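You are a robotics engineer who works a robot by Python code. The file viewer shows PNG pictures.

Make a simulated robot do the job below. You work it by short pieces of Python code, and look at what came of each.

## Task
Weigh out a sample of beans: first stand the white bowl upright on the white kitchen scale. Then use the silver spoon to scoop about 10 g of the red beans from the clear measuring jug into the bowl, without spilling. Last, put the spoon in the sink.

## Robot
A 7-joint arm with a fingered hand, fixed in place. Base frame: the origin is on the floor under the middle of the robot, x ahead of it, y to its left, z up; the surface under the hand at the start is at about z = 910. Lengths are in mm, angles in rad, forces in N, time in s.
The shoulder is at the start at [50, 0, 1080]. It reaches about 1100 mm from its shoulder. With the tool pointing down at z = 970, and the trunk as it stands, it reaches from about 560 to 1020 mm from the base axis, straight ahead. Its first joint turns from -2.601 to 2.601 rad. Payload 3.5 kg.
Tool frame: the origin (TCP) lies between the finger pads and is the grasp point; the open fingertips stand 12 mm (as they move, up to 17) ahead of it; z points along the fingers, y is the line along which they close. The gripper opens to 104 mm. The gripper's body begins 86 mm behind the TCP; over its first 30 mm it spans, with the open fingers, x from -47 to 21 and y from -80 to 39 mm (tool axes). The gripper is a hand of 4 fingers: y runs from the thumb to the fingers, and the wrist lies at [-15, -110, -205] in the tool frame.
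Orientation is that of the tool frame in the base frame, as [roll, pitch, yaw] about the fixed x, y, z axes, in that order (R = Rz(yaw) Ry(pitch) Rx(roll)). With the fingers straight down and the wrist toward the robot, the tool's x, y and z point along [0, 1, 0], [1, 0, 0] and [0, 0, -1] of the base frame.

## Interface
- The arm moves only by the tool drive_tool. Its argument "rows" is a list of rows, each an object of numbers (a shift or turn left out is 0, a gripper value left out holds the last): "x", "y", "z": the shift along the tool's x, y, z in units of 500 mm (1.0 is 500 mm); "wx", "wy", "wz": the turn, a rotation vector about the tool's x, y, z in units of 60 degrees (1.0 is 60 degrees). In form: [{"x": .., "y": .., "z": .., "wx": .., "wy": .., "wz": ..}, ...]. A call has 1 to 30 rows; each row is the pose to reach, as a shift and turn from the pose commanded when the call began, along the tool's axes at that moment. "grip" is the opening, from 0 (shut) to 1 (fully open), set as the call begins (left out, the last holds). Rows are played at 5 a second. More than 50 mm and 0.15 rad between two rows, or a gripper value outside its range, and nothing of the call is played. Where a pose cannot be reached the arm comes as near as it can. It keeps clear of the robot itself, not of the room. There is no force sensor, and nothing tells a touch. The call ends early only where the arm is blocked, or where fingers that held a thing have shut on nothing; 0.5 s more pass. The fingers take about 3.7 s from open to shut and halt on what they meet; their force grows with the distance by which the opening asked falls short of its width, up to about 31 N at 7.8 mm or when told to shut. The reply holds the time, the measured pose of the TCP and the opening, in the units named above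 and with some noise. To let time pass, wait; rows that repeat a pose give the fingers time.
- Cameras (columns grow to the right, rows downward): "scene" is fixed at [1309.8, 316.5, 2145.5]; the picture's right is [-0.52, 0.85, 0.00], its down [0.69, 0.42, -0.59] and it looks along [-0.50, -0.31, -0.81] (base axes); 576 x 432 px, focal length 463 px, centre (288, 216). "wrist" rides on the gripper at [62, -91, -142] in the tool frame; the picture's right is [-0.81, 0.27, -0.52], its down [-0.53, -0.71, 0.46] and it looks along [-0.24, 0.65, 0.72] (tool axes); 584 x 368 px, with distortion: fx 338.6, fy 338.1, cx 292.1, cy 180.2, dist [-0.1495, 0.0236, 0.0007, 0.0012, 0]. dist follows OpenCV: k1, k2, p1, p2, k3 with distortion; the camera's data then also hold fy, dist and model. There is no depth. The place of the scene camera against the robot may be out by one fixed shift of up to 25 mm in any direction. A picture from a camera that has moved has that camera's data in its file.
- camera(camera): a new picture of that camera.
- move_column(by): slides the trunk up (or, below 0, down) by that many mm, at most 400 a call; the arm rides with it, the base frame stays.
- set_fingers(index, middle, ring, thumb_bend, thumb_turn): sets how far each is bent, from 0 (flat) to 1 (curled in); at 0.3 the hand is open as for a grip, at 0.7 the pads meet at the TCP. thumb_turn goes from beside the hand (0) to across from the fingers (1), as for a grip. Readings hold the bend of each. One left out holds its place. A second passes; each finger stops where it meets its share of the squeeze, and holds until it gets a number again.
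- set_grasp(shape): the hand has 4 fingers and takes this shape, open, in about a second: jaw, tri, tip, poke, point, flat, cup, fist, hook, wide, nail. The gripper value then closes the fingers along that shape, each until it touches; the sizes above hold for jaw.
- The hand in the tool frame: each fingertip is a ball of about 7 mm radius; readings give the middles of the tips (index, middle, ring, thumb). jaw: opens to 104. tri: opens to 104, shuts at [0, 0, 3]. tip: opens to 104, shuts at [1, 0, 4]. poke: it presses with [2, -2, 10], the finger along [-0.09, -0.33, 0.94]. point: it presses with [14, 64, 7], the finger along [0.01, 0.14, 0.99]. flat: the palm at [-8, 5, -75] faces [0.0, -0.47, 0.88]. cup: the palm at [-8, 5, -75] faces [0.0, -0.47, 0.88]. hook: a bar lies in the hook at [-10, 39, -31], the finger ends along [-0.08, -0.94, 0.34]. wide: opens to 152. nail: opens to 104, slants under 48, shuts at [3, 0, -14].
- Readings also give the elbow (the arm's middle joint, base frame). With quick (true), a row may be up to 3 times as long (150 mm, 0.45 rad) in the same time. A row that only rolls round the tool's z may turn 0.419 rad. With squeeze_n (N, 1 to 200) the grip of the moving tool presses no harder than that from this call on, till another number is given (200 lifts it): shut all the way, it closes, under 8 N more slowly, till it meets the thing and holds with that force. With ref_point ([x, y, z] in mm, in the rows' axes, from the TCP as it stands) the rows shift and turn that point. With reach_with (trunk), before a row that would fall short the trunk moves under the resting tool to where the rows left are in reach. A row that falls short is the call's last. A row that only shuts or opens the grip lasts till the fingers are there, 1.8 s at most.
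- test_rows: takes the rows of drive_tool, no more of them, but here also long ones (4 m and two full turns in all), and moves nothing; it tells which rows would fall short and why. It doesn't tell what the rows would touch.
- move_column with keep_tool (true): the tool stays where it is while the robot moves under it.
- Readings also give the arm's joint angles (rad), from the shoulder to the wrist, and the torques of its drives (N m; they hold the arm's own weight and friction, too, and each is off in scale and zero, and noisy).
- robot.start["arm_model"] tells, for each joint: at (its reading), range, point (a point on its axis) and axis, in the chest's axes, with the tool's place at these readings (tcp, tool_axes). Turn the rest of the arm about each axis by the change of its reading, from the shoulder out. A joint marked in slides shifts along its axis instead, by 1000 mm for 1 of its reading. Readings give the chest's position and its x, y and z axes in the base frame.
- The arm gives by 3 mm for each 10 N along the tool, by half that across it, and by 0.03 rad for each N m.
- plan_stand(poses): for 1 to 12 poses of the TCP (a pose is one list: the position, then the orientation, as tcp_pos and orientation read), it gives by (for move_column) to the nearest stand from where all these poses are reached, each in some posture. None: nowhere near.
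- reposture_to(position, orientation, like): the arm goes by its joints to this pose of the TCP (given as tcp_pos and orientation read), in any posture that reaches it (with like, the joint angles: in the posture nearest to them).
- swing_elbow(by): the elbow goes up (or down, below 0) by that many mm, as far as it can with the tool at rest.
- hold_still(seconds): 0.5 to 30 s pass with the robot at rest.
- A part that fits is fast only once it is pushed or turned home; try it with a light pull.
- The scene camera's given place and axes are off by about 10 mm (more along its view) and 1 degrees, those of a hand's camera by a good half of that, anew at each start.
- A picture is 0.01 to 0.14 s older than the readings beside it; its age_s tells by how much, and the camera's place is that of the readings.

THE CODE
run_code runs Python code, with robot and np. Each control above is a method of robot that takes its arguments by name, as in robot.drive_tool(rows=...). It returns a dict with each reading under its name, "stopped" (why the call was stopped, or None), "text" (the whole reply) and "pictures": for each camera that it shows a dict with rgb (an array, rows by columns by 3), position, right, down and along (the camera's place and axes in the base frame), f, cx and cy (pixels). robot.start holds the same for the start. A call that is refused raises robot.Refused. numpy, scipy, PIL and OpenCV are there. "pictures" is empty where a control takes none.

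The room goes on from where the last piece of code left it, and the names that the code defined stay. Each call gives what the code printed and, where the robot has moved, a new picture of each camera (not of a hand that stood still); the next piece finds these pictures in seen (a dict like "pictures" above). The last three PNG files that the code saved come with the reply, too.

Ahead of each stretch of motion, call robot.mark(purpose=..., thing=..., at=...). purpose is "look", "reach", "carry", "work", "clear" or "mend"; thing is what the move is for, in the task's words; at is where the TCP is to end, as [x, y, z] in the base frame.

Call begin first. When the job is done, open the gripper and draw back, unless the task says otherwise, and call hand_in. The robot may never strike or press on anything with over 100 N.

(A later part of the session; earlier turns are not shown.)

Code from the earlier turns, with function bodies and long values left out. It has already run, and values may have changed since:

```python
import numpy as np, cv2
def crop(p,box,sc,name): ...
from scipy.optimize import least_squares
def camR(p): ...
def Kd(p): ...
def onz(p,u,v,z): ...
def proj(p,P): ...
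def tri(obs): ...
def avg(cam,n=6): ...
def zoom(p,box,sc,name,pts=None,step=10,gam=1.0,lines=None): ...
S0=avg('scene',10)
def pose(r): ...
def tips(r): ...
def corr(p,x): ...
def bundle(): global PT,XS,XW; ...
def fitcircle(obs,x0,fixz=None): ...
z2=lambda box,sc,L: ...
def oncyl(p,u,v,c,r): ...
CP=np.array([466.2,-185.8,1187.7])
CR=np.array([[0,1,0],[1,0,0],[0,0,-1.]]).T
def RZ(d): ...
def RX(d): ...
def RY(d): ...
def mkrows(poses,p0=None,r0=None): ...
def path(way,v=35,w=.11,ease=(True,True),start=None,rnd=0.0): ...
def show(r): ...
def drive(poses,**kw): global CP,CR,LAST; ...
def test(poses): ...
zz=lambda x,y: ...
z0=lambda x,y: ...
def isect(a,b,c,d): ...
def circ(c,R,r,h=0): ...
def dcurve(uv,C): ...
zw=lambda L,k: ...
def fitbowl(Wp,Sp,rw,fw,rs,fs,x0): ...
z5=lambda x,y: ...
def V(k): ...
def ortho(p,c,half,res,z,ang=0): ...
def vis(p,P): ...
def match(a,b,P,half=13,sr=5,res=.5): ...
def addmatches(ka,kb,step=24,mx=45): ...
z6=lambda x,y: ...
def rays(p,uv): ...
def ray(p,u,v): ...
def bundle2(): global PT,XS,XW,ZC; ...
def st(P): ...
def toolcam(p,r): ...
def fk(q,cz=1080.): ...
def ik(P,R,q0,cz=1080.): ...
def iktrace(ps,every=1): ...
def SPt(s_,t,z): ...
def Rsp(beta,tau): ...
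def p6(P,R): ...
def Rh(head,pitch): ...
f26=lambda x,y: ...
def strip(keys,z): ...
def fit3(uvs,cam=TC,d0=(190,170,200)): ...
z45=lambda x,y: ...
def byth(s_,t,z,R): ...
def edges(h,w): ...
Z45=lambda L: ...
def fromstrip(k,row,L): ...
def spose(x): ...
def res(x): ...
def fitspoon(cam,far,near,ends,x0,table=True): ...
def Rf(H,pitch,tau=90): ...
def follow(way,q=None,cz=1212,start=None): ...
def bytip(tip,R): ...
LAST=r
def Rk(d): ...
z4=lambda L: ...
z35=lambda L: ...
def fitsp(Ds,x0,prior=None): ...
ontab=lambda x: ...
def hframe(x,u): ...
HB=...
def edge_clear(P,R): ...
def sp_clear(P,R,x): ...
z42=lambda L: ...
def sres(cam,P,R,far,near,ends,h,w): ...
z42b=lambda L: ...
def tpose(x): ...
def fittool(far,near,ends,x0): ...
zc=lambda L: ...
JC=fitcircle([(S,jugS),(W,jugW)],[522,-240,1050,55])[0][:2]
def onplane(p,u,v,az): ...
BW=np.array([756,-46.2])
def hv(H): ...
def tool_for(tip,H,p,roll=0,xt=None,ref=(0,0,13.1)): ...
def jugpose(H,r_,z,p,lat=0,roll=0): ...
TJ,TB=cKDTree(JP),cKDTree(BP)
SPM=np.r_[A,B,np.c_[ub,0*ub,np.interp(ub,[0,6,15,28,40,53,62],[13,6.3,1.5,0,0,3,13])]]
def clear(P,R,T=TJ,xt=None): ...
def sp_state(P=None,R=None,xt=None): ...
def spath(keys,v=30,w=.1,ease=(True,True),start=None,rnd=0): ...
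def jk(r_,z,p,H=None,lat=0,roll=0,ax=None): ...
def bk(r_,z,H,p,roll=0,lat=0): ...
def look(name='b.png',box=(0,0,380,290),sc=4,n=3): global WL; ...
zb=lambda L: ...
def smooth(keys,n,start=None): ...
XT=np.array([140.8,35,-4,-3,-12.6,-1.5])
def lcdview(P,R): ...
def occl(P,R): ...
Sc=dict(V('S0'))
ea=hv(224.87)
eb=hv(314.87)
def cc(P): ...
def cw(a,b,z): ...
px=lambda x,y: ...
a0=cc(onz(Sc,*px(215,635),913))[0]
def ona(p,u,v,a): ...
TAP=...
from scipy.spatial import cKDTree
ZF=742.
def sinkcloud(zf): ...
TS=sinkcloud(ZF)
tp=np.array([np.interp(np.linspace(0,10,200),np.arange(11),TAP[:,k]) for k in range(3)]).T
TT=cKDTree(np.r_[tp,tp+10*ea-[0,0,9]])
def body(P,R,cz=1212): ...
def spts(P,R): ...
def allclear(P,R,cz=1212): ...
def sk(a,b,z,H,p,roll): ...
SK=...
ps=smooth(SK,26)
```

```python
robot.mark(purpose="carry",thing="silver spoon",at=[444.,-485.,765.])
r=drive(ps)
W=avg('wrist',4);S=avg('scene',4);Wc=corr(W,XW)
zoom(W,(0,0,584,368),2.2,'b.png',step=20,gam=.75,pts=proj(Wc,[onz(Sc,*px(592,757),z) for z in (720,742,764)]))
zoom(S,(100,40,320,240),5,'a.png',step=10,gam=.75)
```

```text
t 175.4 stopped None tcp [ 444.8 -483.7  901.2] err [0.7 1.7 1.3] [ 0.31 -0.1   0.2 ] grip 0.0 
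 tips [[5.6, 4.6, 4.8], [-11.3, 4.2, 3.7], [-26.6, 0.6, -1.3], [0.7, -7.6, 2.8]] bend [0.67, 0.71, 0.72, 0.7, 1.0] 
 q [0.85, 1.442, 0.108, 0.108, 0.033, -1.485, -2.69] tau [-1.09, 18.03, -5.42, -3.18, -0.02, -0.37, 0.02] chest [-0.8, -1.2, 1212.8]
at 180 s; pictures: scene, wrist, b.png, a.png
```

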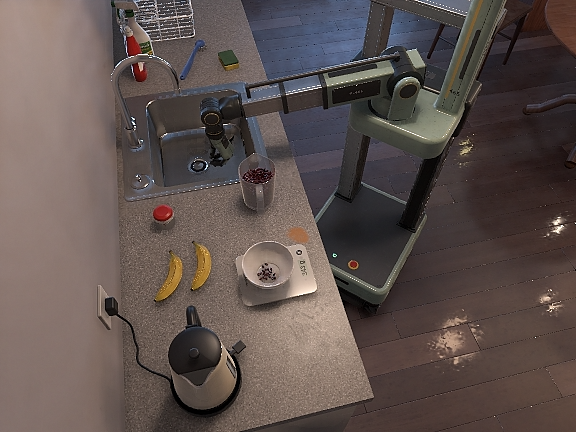

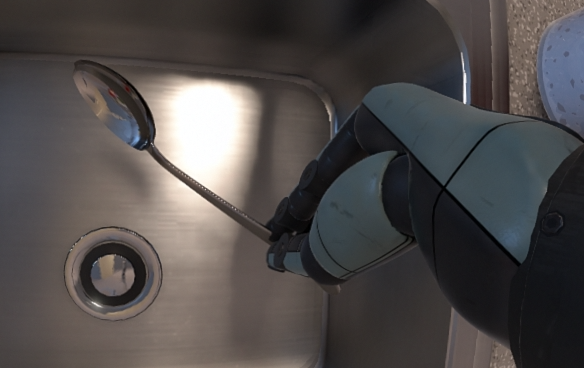

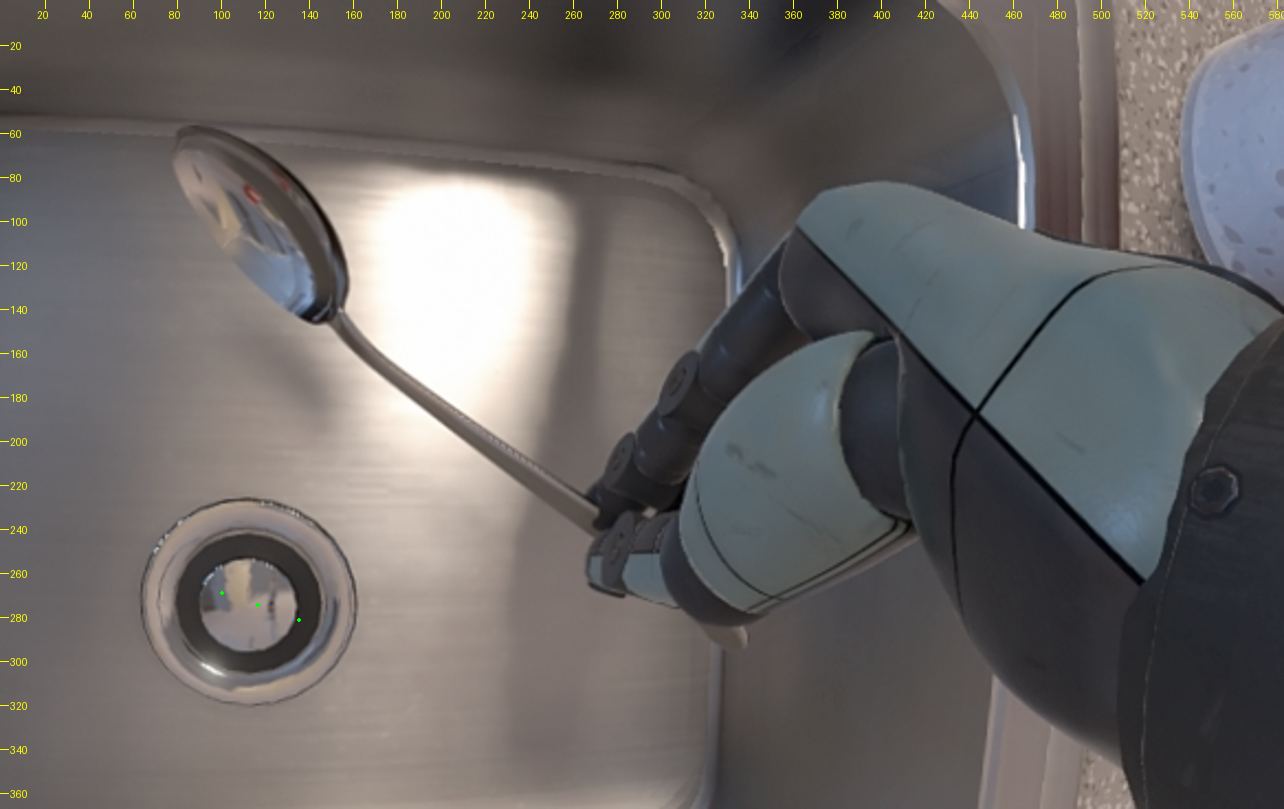

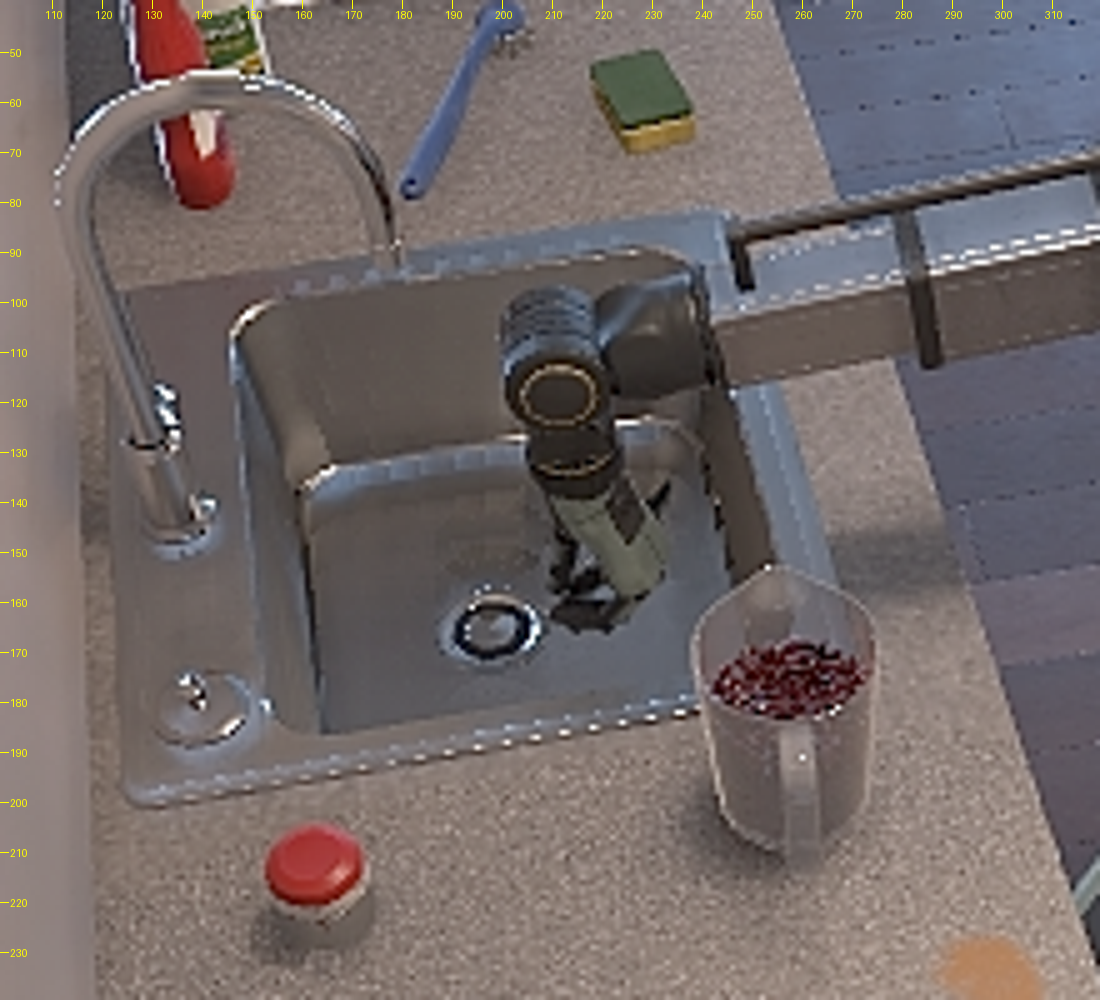

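```python
WA=Wc;wp=lambda x,y:(x/2.2-.5,y/2.2-.5)
for n,(x,y) in dict(rim1=(1034,170),rim2=(994,700),outer1=(1119,200),outer2=(1113,30),outer3=(1078,790)).items(): print(n,cc(onz(Wc,*wp(x,y),913 if 'rim' in n else 911)).round(1))
for n,(x,y) in dict(o1=(400,932),o2=(700,878),of1=(400,328),of2=(700,272)).items(): print(n,cc(onz(Sc,*px(x,y),911)).round(1))
ring=[(142,600),(356,602),(248,498),(250,705),(172,527),(323,530),(325,675),(175,675)]
for z in (750,742,734):
    Q=np.array([cc(onz(Wc,*wp(x,y),z))[:2] for x,y in ring]);s=least_squares(lambda x:np.linalg.norm(Q-x[:2],axis=1)-x[2],np.r_[Q.mean(0),40])
    print(z,s.x.round(1),cc(onz(Sc,*px(592,757),z)).round(1),[(n,cc(onz(Wc,*wp(x,y),z)).round()[:2]) for n,(x,y) in dict(front1=(100,132),front2=(560,172),near=(708,700),near2=(725,290)).items()])
zoom(Sc,(180,150,215,180),25,'a.png',step=5,gam=.75,pts=proj(Sc,[onz(Wc,*wp(x,y),739) for x,y in ring]))
zoom(S,(225,225,335,320),9,'b.png',step=10)
```

```text
rim1 [-83.7 557.  913. ]
rim2 [-79.3 707.9 913. ]
outer1 [-121.4  559.3  911. ]
outer2 [-121.1  503.8  911. ]
outer3 [-121.8  745.2  911. ]
o1 [-119.8  837.7  911. ]
o2 [-118.2  668.5  911. ]
of1 [397.3 795.8 911. ]
of2 [411.3 592.4 911. ]
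750 [146.2 719.9  44. ] [136.5 722.7 750. ] [('front1', array([215., 529.])), ('front2', array([ 23., 530.])), ('near', array([-60., 773.])), ('near2', array([-58., 576.]))]
742 [147.9 722.2  45.1] [143.9 723.  742. ] [('front1', array([218., 526.])), ('front2', array([ 21., 527.])), ('near', array([-63., 777.])), ('near2', array([-61., 575.]))]
734 [149.7 724.6  46.2] [151.4 723.2 734. ] [('front1', array([222., 524.])), ('front2', array([ 20., 525.])), ('near', array([-66., 780.])), ('near2', array([-65., 574.]))]
at 180 s; pictures: a.png, b.png
```

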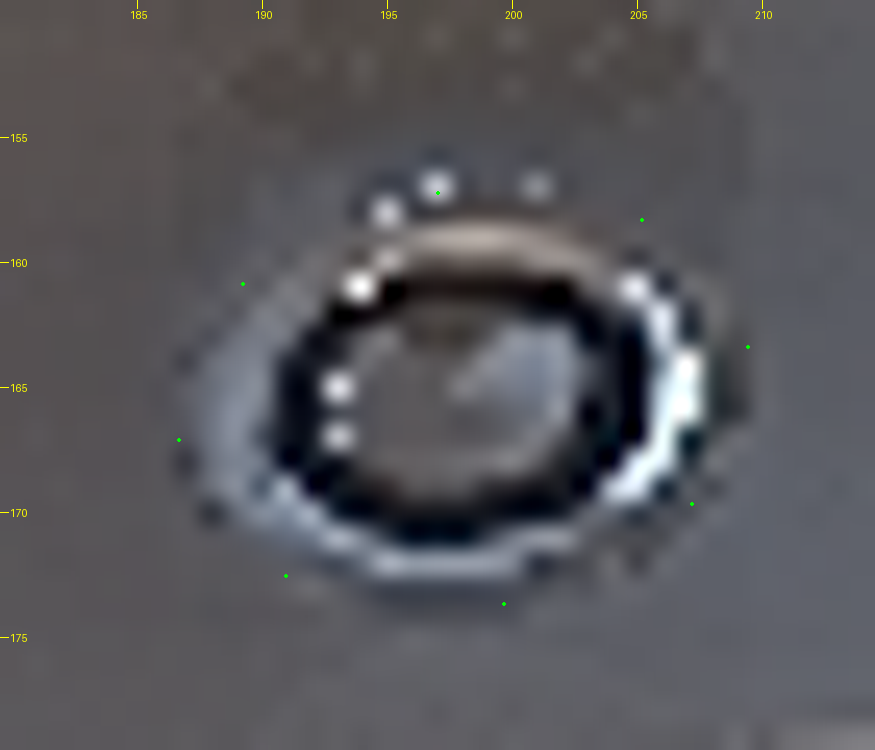

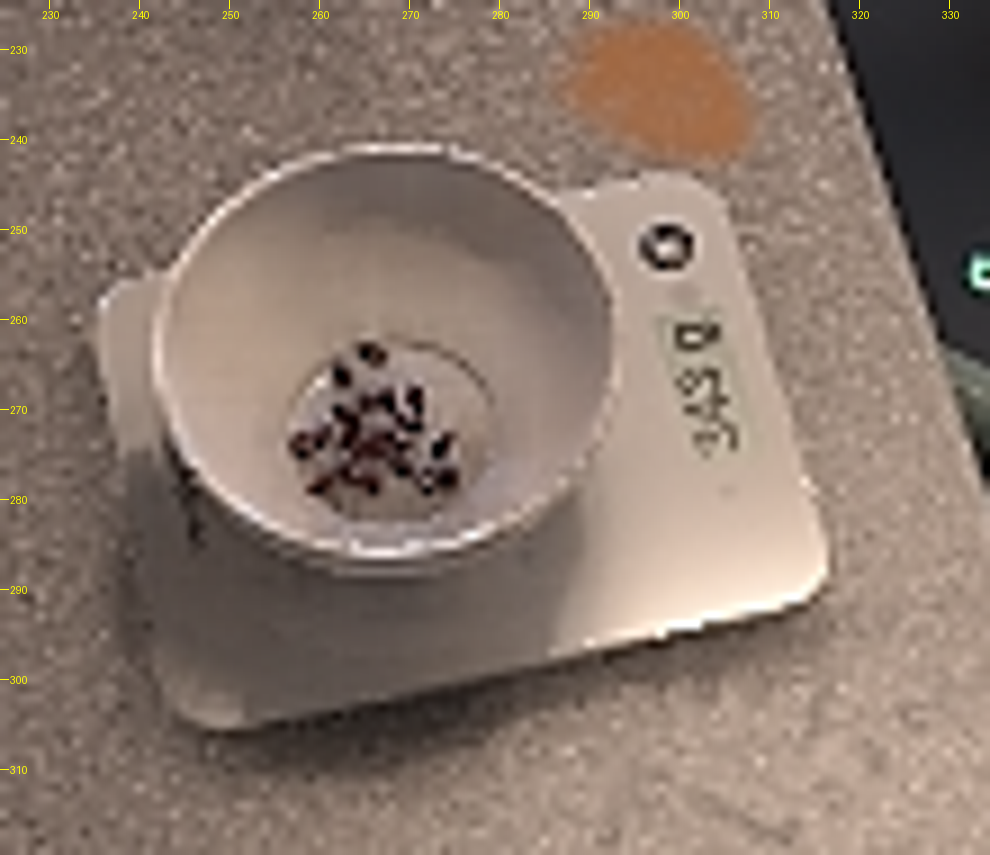

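```python
TL=np.array([[5.6,4.6,4.8],[-11.3,4.2,3.7],[-26.6,.6,-1.3],[.7,-7.6,2.8]])
for k in [sk(142,570,753,183,5,-52),sk(142,570,753,183,4,-50),sk(142,570,753,183,3,-48)]:
    P,R=tool_for(k[:3],*k[3:]);Q=spts(P,R)
    print(P.round(),allclear(P,R),'spoon low',Q[:,2].min().round(1),'tips',((P+TL@R.T)[:,2]-7).round(),R[2].round(2))
k=sk(142,570,752,183,4,-50);ps=smooth([k],11);print([round(p[2]) for p,_ in ps]);test(ps)
```

```text
[ 446. -487.  762.] [(491, 365), (271, 66), (299, 132), (55, 33)] spoon low 739.0 tips [749. 750. 756. 758.] [ 0.  -0.6 -0.8]
[ 446. -487.  759.] [(492, 357), (273, 60), (300, 142), (55, 31)] spoon low 738.9 tips [746. 747. 752. 755.] [ 0.03 -0.62 -0.78]
[ 446. -487.  757.] [(494, 348), (276, 55), (302, 152), (55, 29)] spoon low 738.7 tips [743. 744. 749. 752.] [ 0.05 -0.64 -0.76]
[898, 889, 873, 855, 838, 820, 803, 785, 770, 760, 758]
every row is in reach
fingertips at the last pose, as now bent (base frame): [[440.0, -487.0, 754.0], [457.0, -482.0, 754.0], [473.0, -479.0, 759.0], [449.0, -494.0, 762.0]]
at 183 s; pictures: scene, wrist
```

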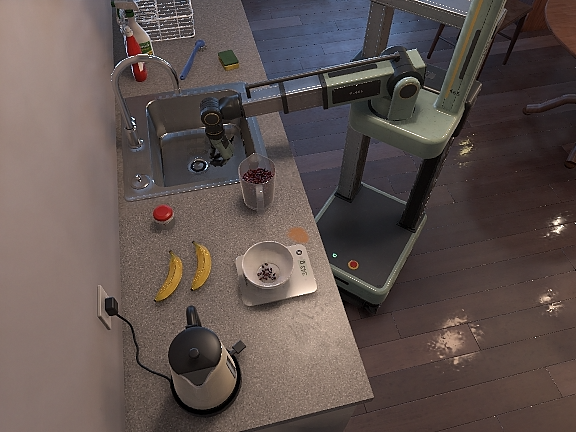

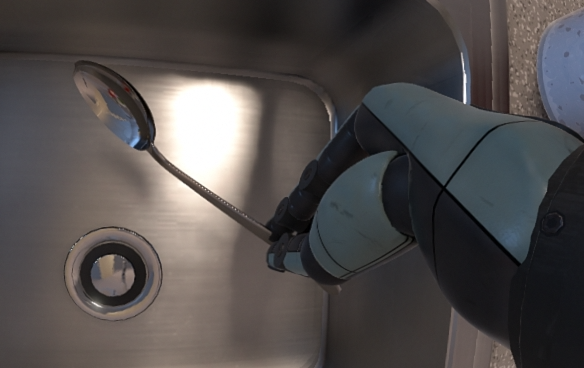

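```python
k=sk(142,570,754,183,5,-52);ps=smooth([k],11)
robot.mark(purpose="carry",thing="silver spoon",at=[float(x) for x in ps[-1][0].round()])
r=drive(ps)
W=avg('wrist',4);Wc=corr(W,XW)
zoom(W,(0,0,584,368),2.2,'b.png',step=20,gam=.75,pts=proj(Wc,[onz(WA,*wp(x,y),739) for x,y in ring]))
```

```text
t 185.9 stopped None tcp [ 448.  -486.5  763.3] err [ 2.4  0.5 -0. ] [-0.2  -0.04 -0.22] grip 0.0 
 tips [[5.1, 3.7, 3.9], [-11.2, 3.5, 2.6], [-26.5, 1.6, -0.7], [-0.6, -7.7, 3.2]] bend [0.68, 0.71, 0.72, 0.7, 1.0] 
 q [0.838, 1.225, 0.122, 0.122, 0.0, -1.234, -2.672] tau [-1.08, 17.44, -13.32, -7.99, 0.06, -0.27, 0.0] chest [-0.8, -1.1, 1212.8]
at 188 s; pictures: scene, wrist, b.png
```

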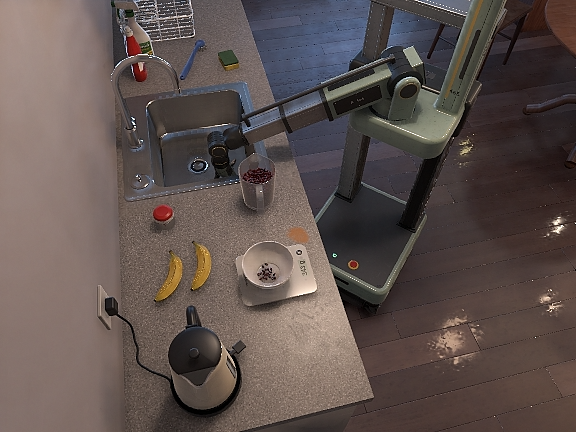

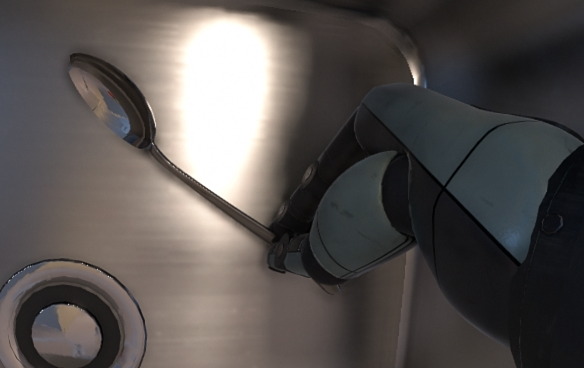

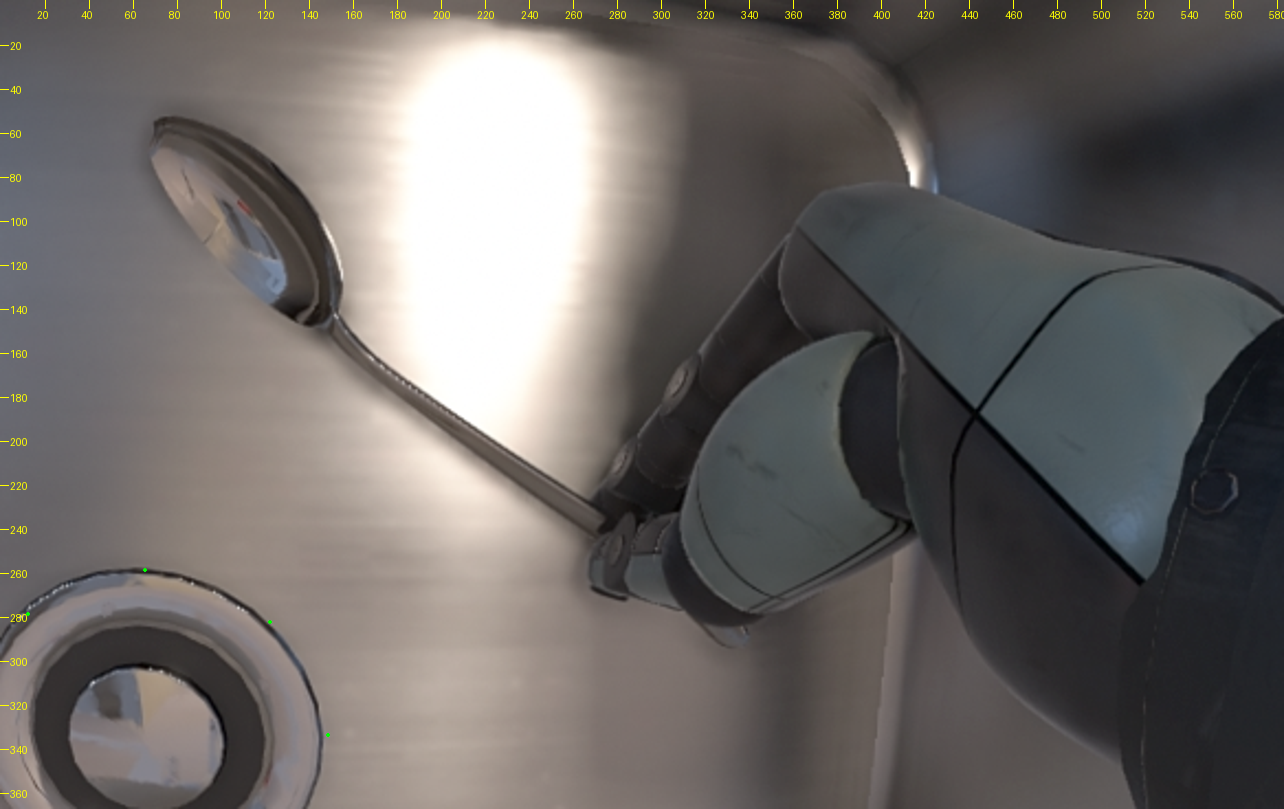

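```python
u=CR[:,1].copy();u[2]=0;u/=np.linalg.norm(u);P0=CP.copy();R1=CR.copy();Z=np.array([0,0,1.])
ps=[(P0+u*a+Z*h,R1) for a,h in [(0,.3),(.3,.6),(.6,1),(1.5,1.3),(3,1.6),(5,2),(8,3),(10,6),(11,12),(11,20),(11,26)]]
robot.mark(purpose="clear",thing="silver spoon",at=[float(x) for x in ps[-1][0].round()])
r=drive(ps,grip=.28)
W=avg('wrist',3);zoom(W,(0,0,584,368),2.2,'b.png',step=20,gam=.75)
```

```text
t 192.6 stopped None tcp [ 443.9 -474.9  790.5] err [1.2 1.5 1.2] [-0.2  -0.08 -0.19] grip 27.7 
 tips [[6.0, 22.2, 4.2], [-11.3, 21.3, 4.1], [-28.1, 21.4, 0.0], [0.2, -23.1, 3.1]] bend [0.59, 0.58, 0.59, 0.59, 1.0] 
 q [0.831, 1.26, 0.112, 0.112, 0.002, -1.269, -2.667] tau [-0.86, 18.48, -12.01, -7.04, 0.0, -0.42, 0.12] chest [-0.9, -1.1, 1212.8]
at 195 s; pictures: scene, wrist, b.png
```

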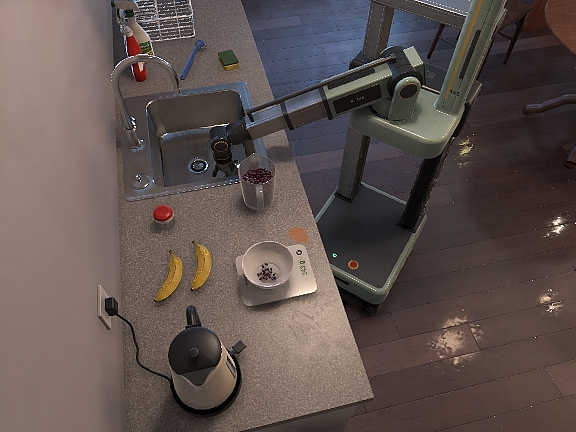

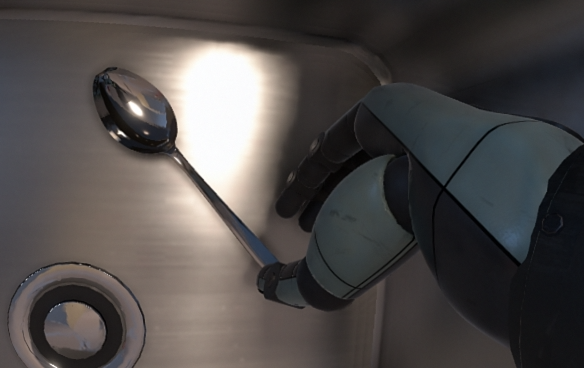

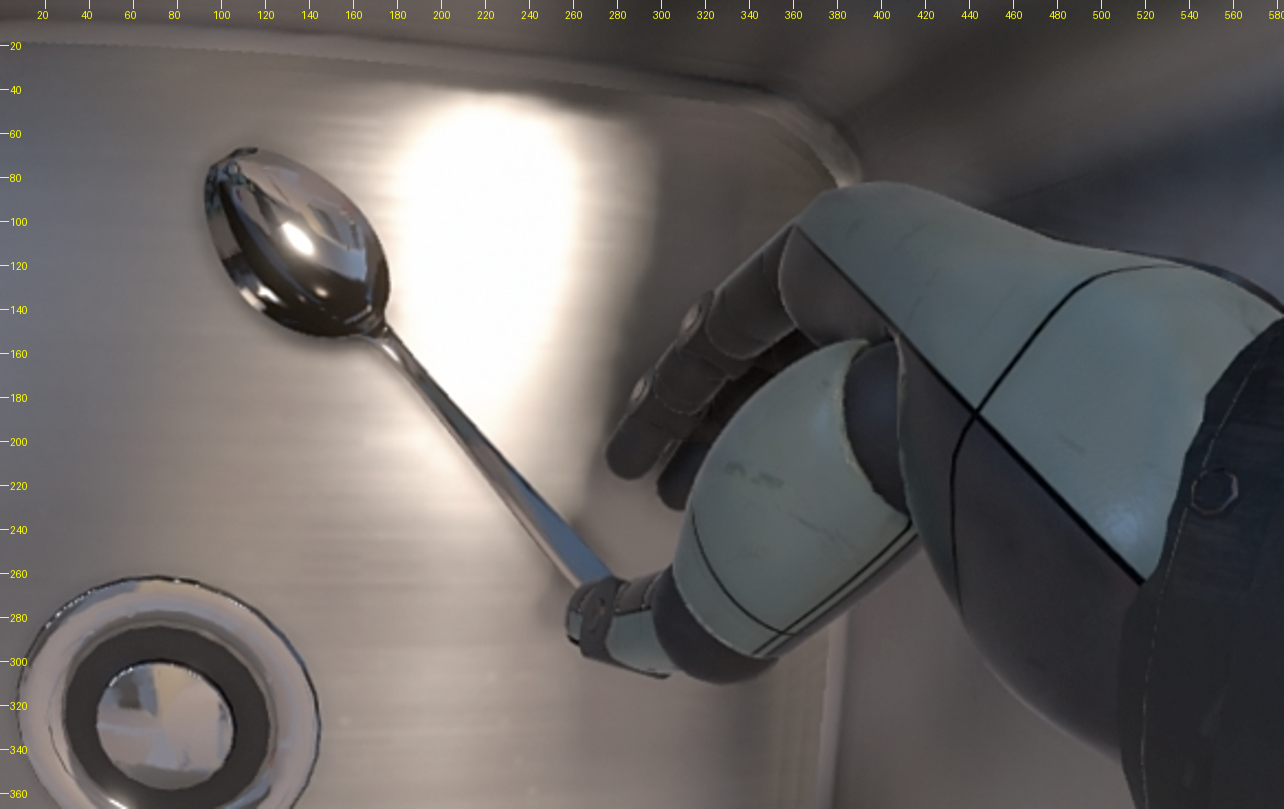

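```python
HB0=HB.copy();HB=np.r_[HB0,[[6,60,3,8],[-28,61,0,8],[12,62,-38,11],[-34,62,-38,11],[0,-60,2,9],[2,-55,-40,12]]]
ps=path([(cw(34,640,960),CR),(cw(70,560,1130),CR)],v=36,rnd=2)
for P,R in ps: print(cc(P).round(),[c[1] for c in allclear(P,R)])
iktrace(ps,4);test(ps)
```

```text
[ 23. 649. 803.] [361, 61, 120, 28]
[ 25. 648. 830.] [366, 66, 110, 30]
[ 27. 646. 865.] [374, 79, 101, 32]
[ 30. 643. 900.] [385, 96, 99, 35]
[ 33. 638. 934.] [386, 111, 100, 41]
[ 38. 630. 967.] [390, 104, 105, 59]
[  43.  620. 1000.] [394, 104, 108, 74]
[  49.  606. 1031.] [402, 107, 97, 89]
[  56.  592. 1063.] [412, 108, 95, 110]
[  62.  577. 1094.] [425, 118, 104, 136]
[  67.  566. 1117.] [436, 131, 113, 158]
[  70.  560. 1130.] [442, 139, 118, 170]
0 [ 441. -476.  803.] [ 0.835  1.277  0.11   0.11   0.001 -1.283 -2.666] [ 448. -440. 1034.]
4 [ 426. -476.  934.] [ 0.854  1.487  0.092  0.092  0.001 -1.493 -2.685] [ 433. -439. 1164.]
8 [ 378. -459. 1063.] [ 0.901  1.719  0.072  0.072  0.001 -1.724 -2.732] [ 384. -422. 1293.]
11 [ 345. -446. 1130.] [ 0.936  1.853  0.065  0.065  0.001 -1.859 -2.766] [ 352. -409. 1361.]
every row is in reach
fingertips at the last pose, as now bent (base frame): [[336.0, -432.0, 1114.0], [353.0, -428.0, 1114.0], [369.0, -421.0, 1117.0], [351.0, -465.0, 1142.0]]
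at 198 s; pictures: scene, wrist
```

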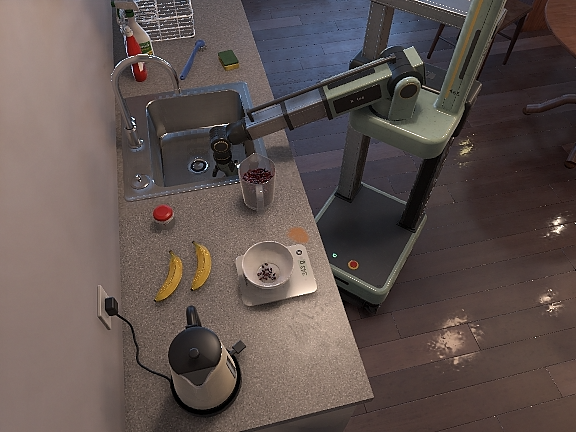

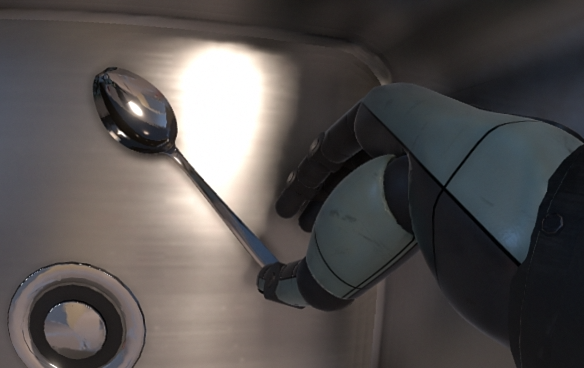

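```python
robot.mark(purpose="clear",thing="silver spoon",at=[float(x) for x in ps[-1][0].round()])
r=drive(ps,grip=1.0)
W=avg('wrist',4);S=avg('scene',8)
zoom(W,(0,0,584,368),2.2,'b.png',step=20,gam=.75)
zoom(S,(110,100,380,400),4,'a.png',step=20,gam=.8)
zoom(S0,(110,100,380,400),4,'c.png',step=20,gam=.8)
```

```text
t 201.0 stopped None tcp [ 345.9 -447.3 1130.9] err [ 0.4 -1.   0.9] [-0.2  -0.2  -0.24] grip 96.6 
 tips [[6.1, 57.2, 3.0], [-11.0, 59.1, 4.2], [-28.4, 58.7, -0.7], [-0.4, -59.6, 1.3]] bend [0.31, 0.3, 0.3, 0.35, 0.97] 
 q [0.935, 1.855, 0.066, 0.066, 0.002, -1.864, -2.772] tau [-0.62, 15.12, 8.71, 7.64, -0.04, -0.46, 0.1] chest [-1.0, -1.1, 1212.8]
at 207 s; pictures: scene, wrist, b.png, a.png, c.png
```

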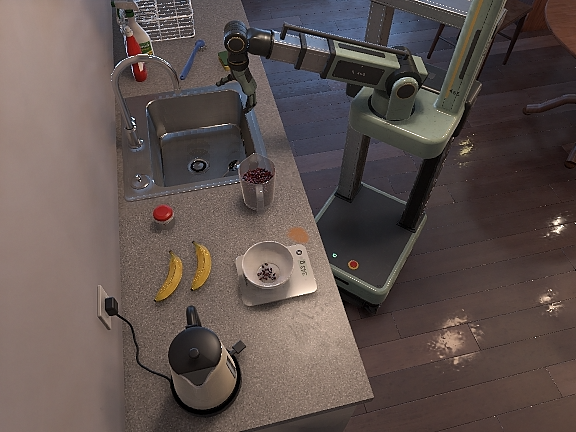

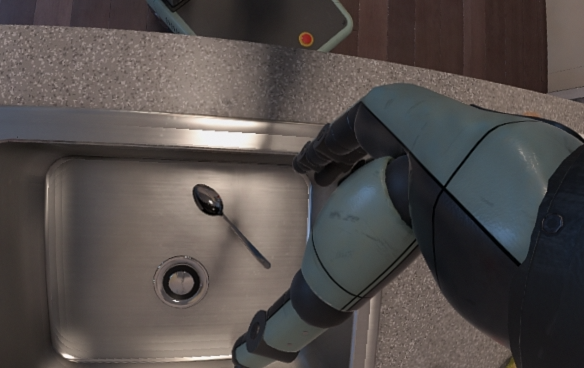

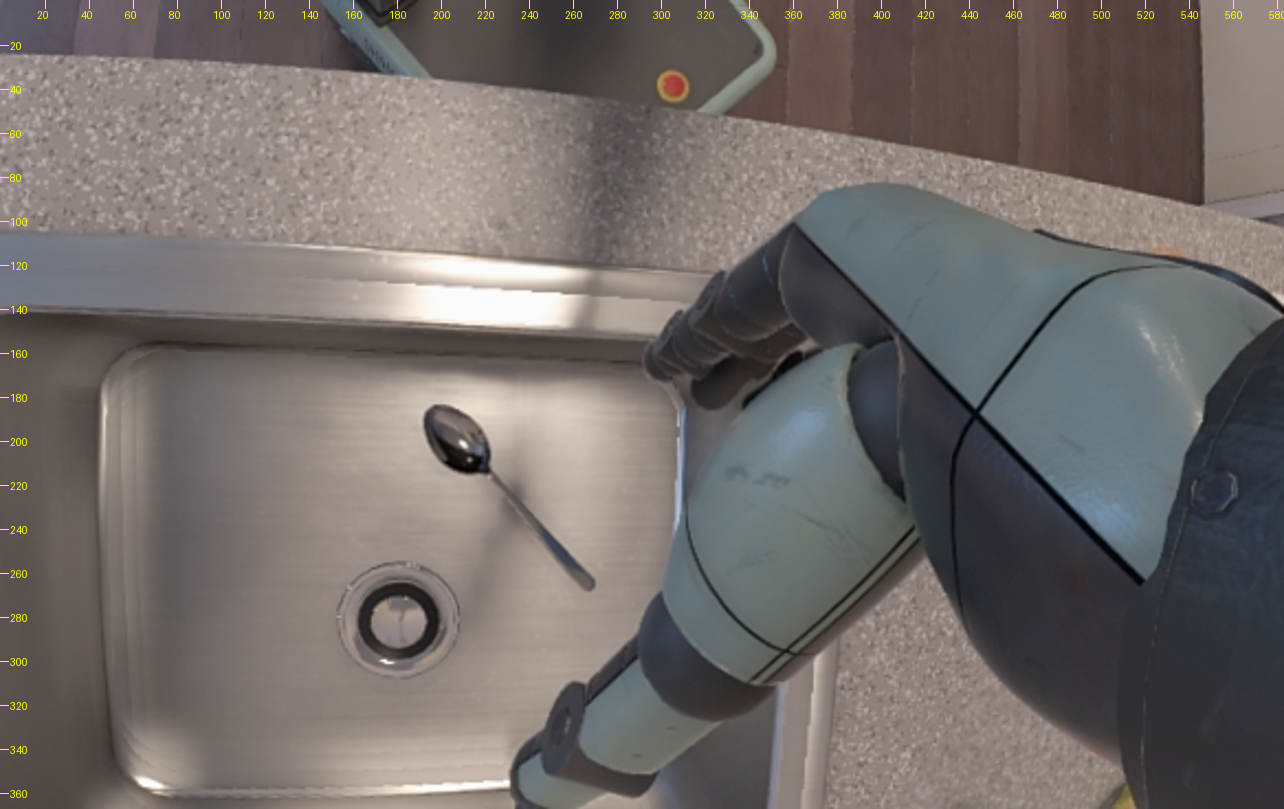

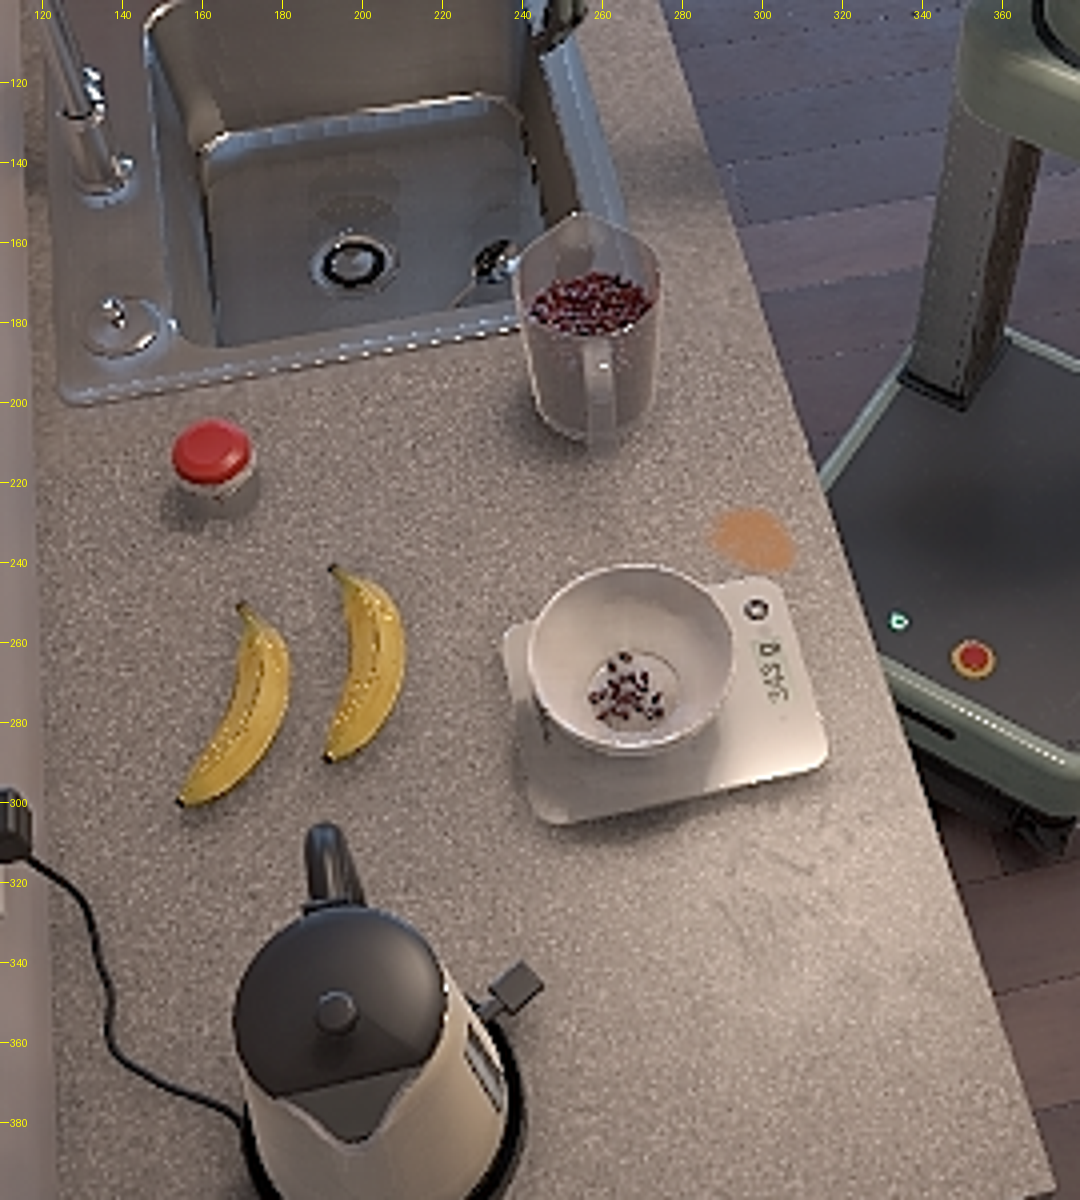

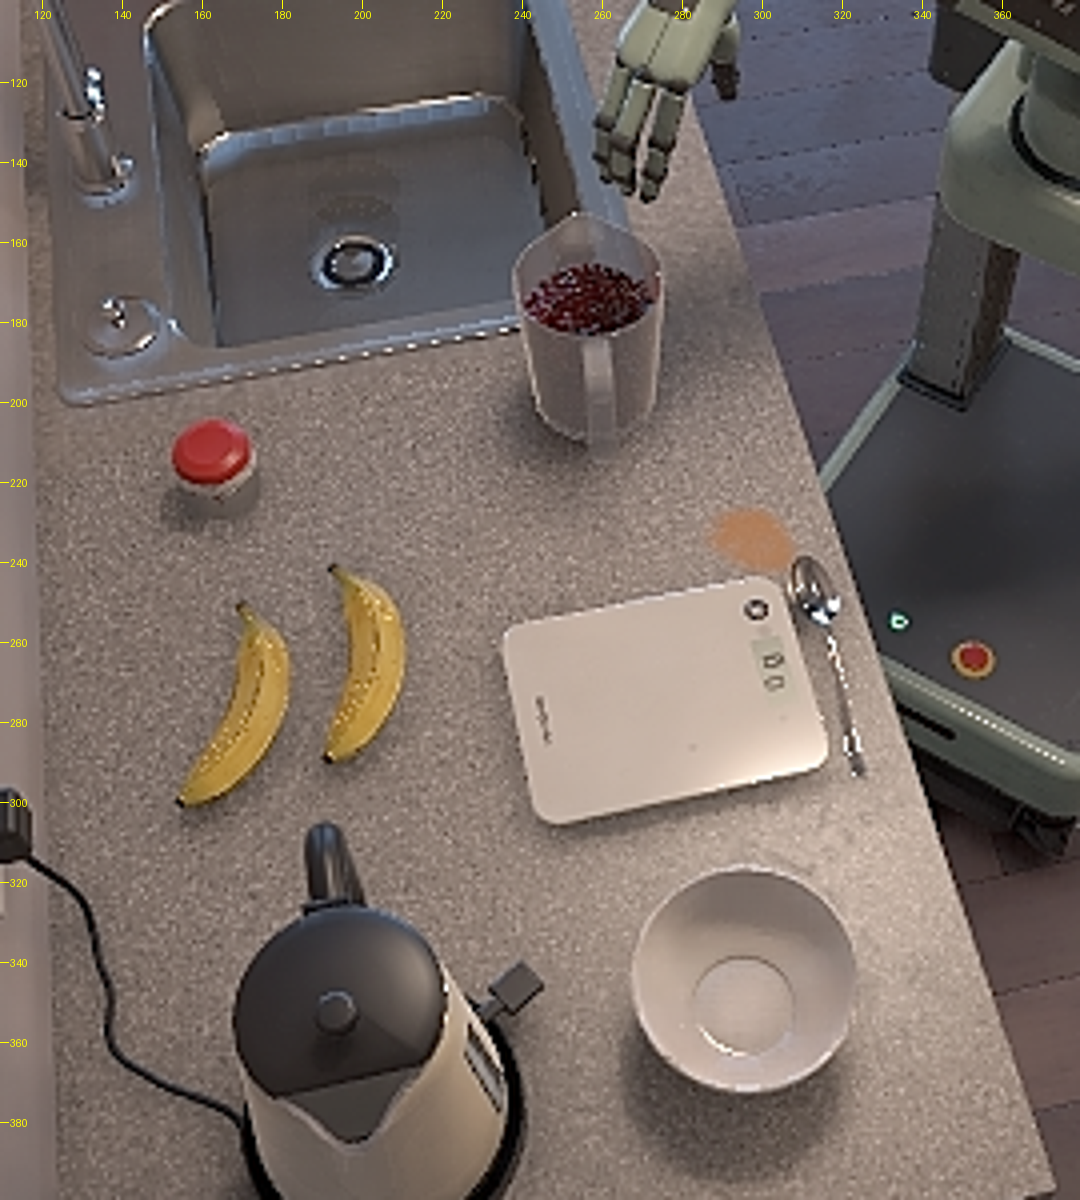

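Request:
hand_in()

```text
Handed in.
```

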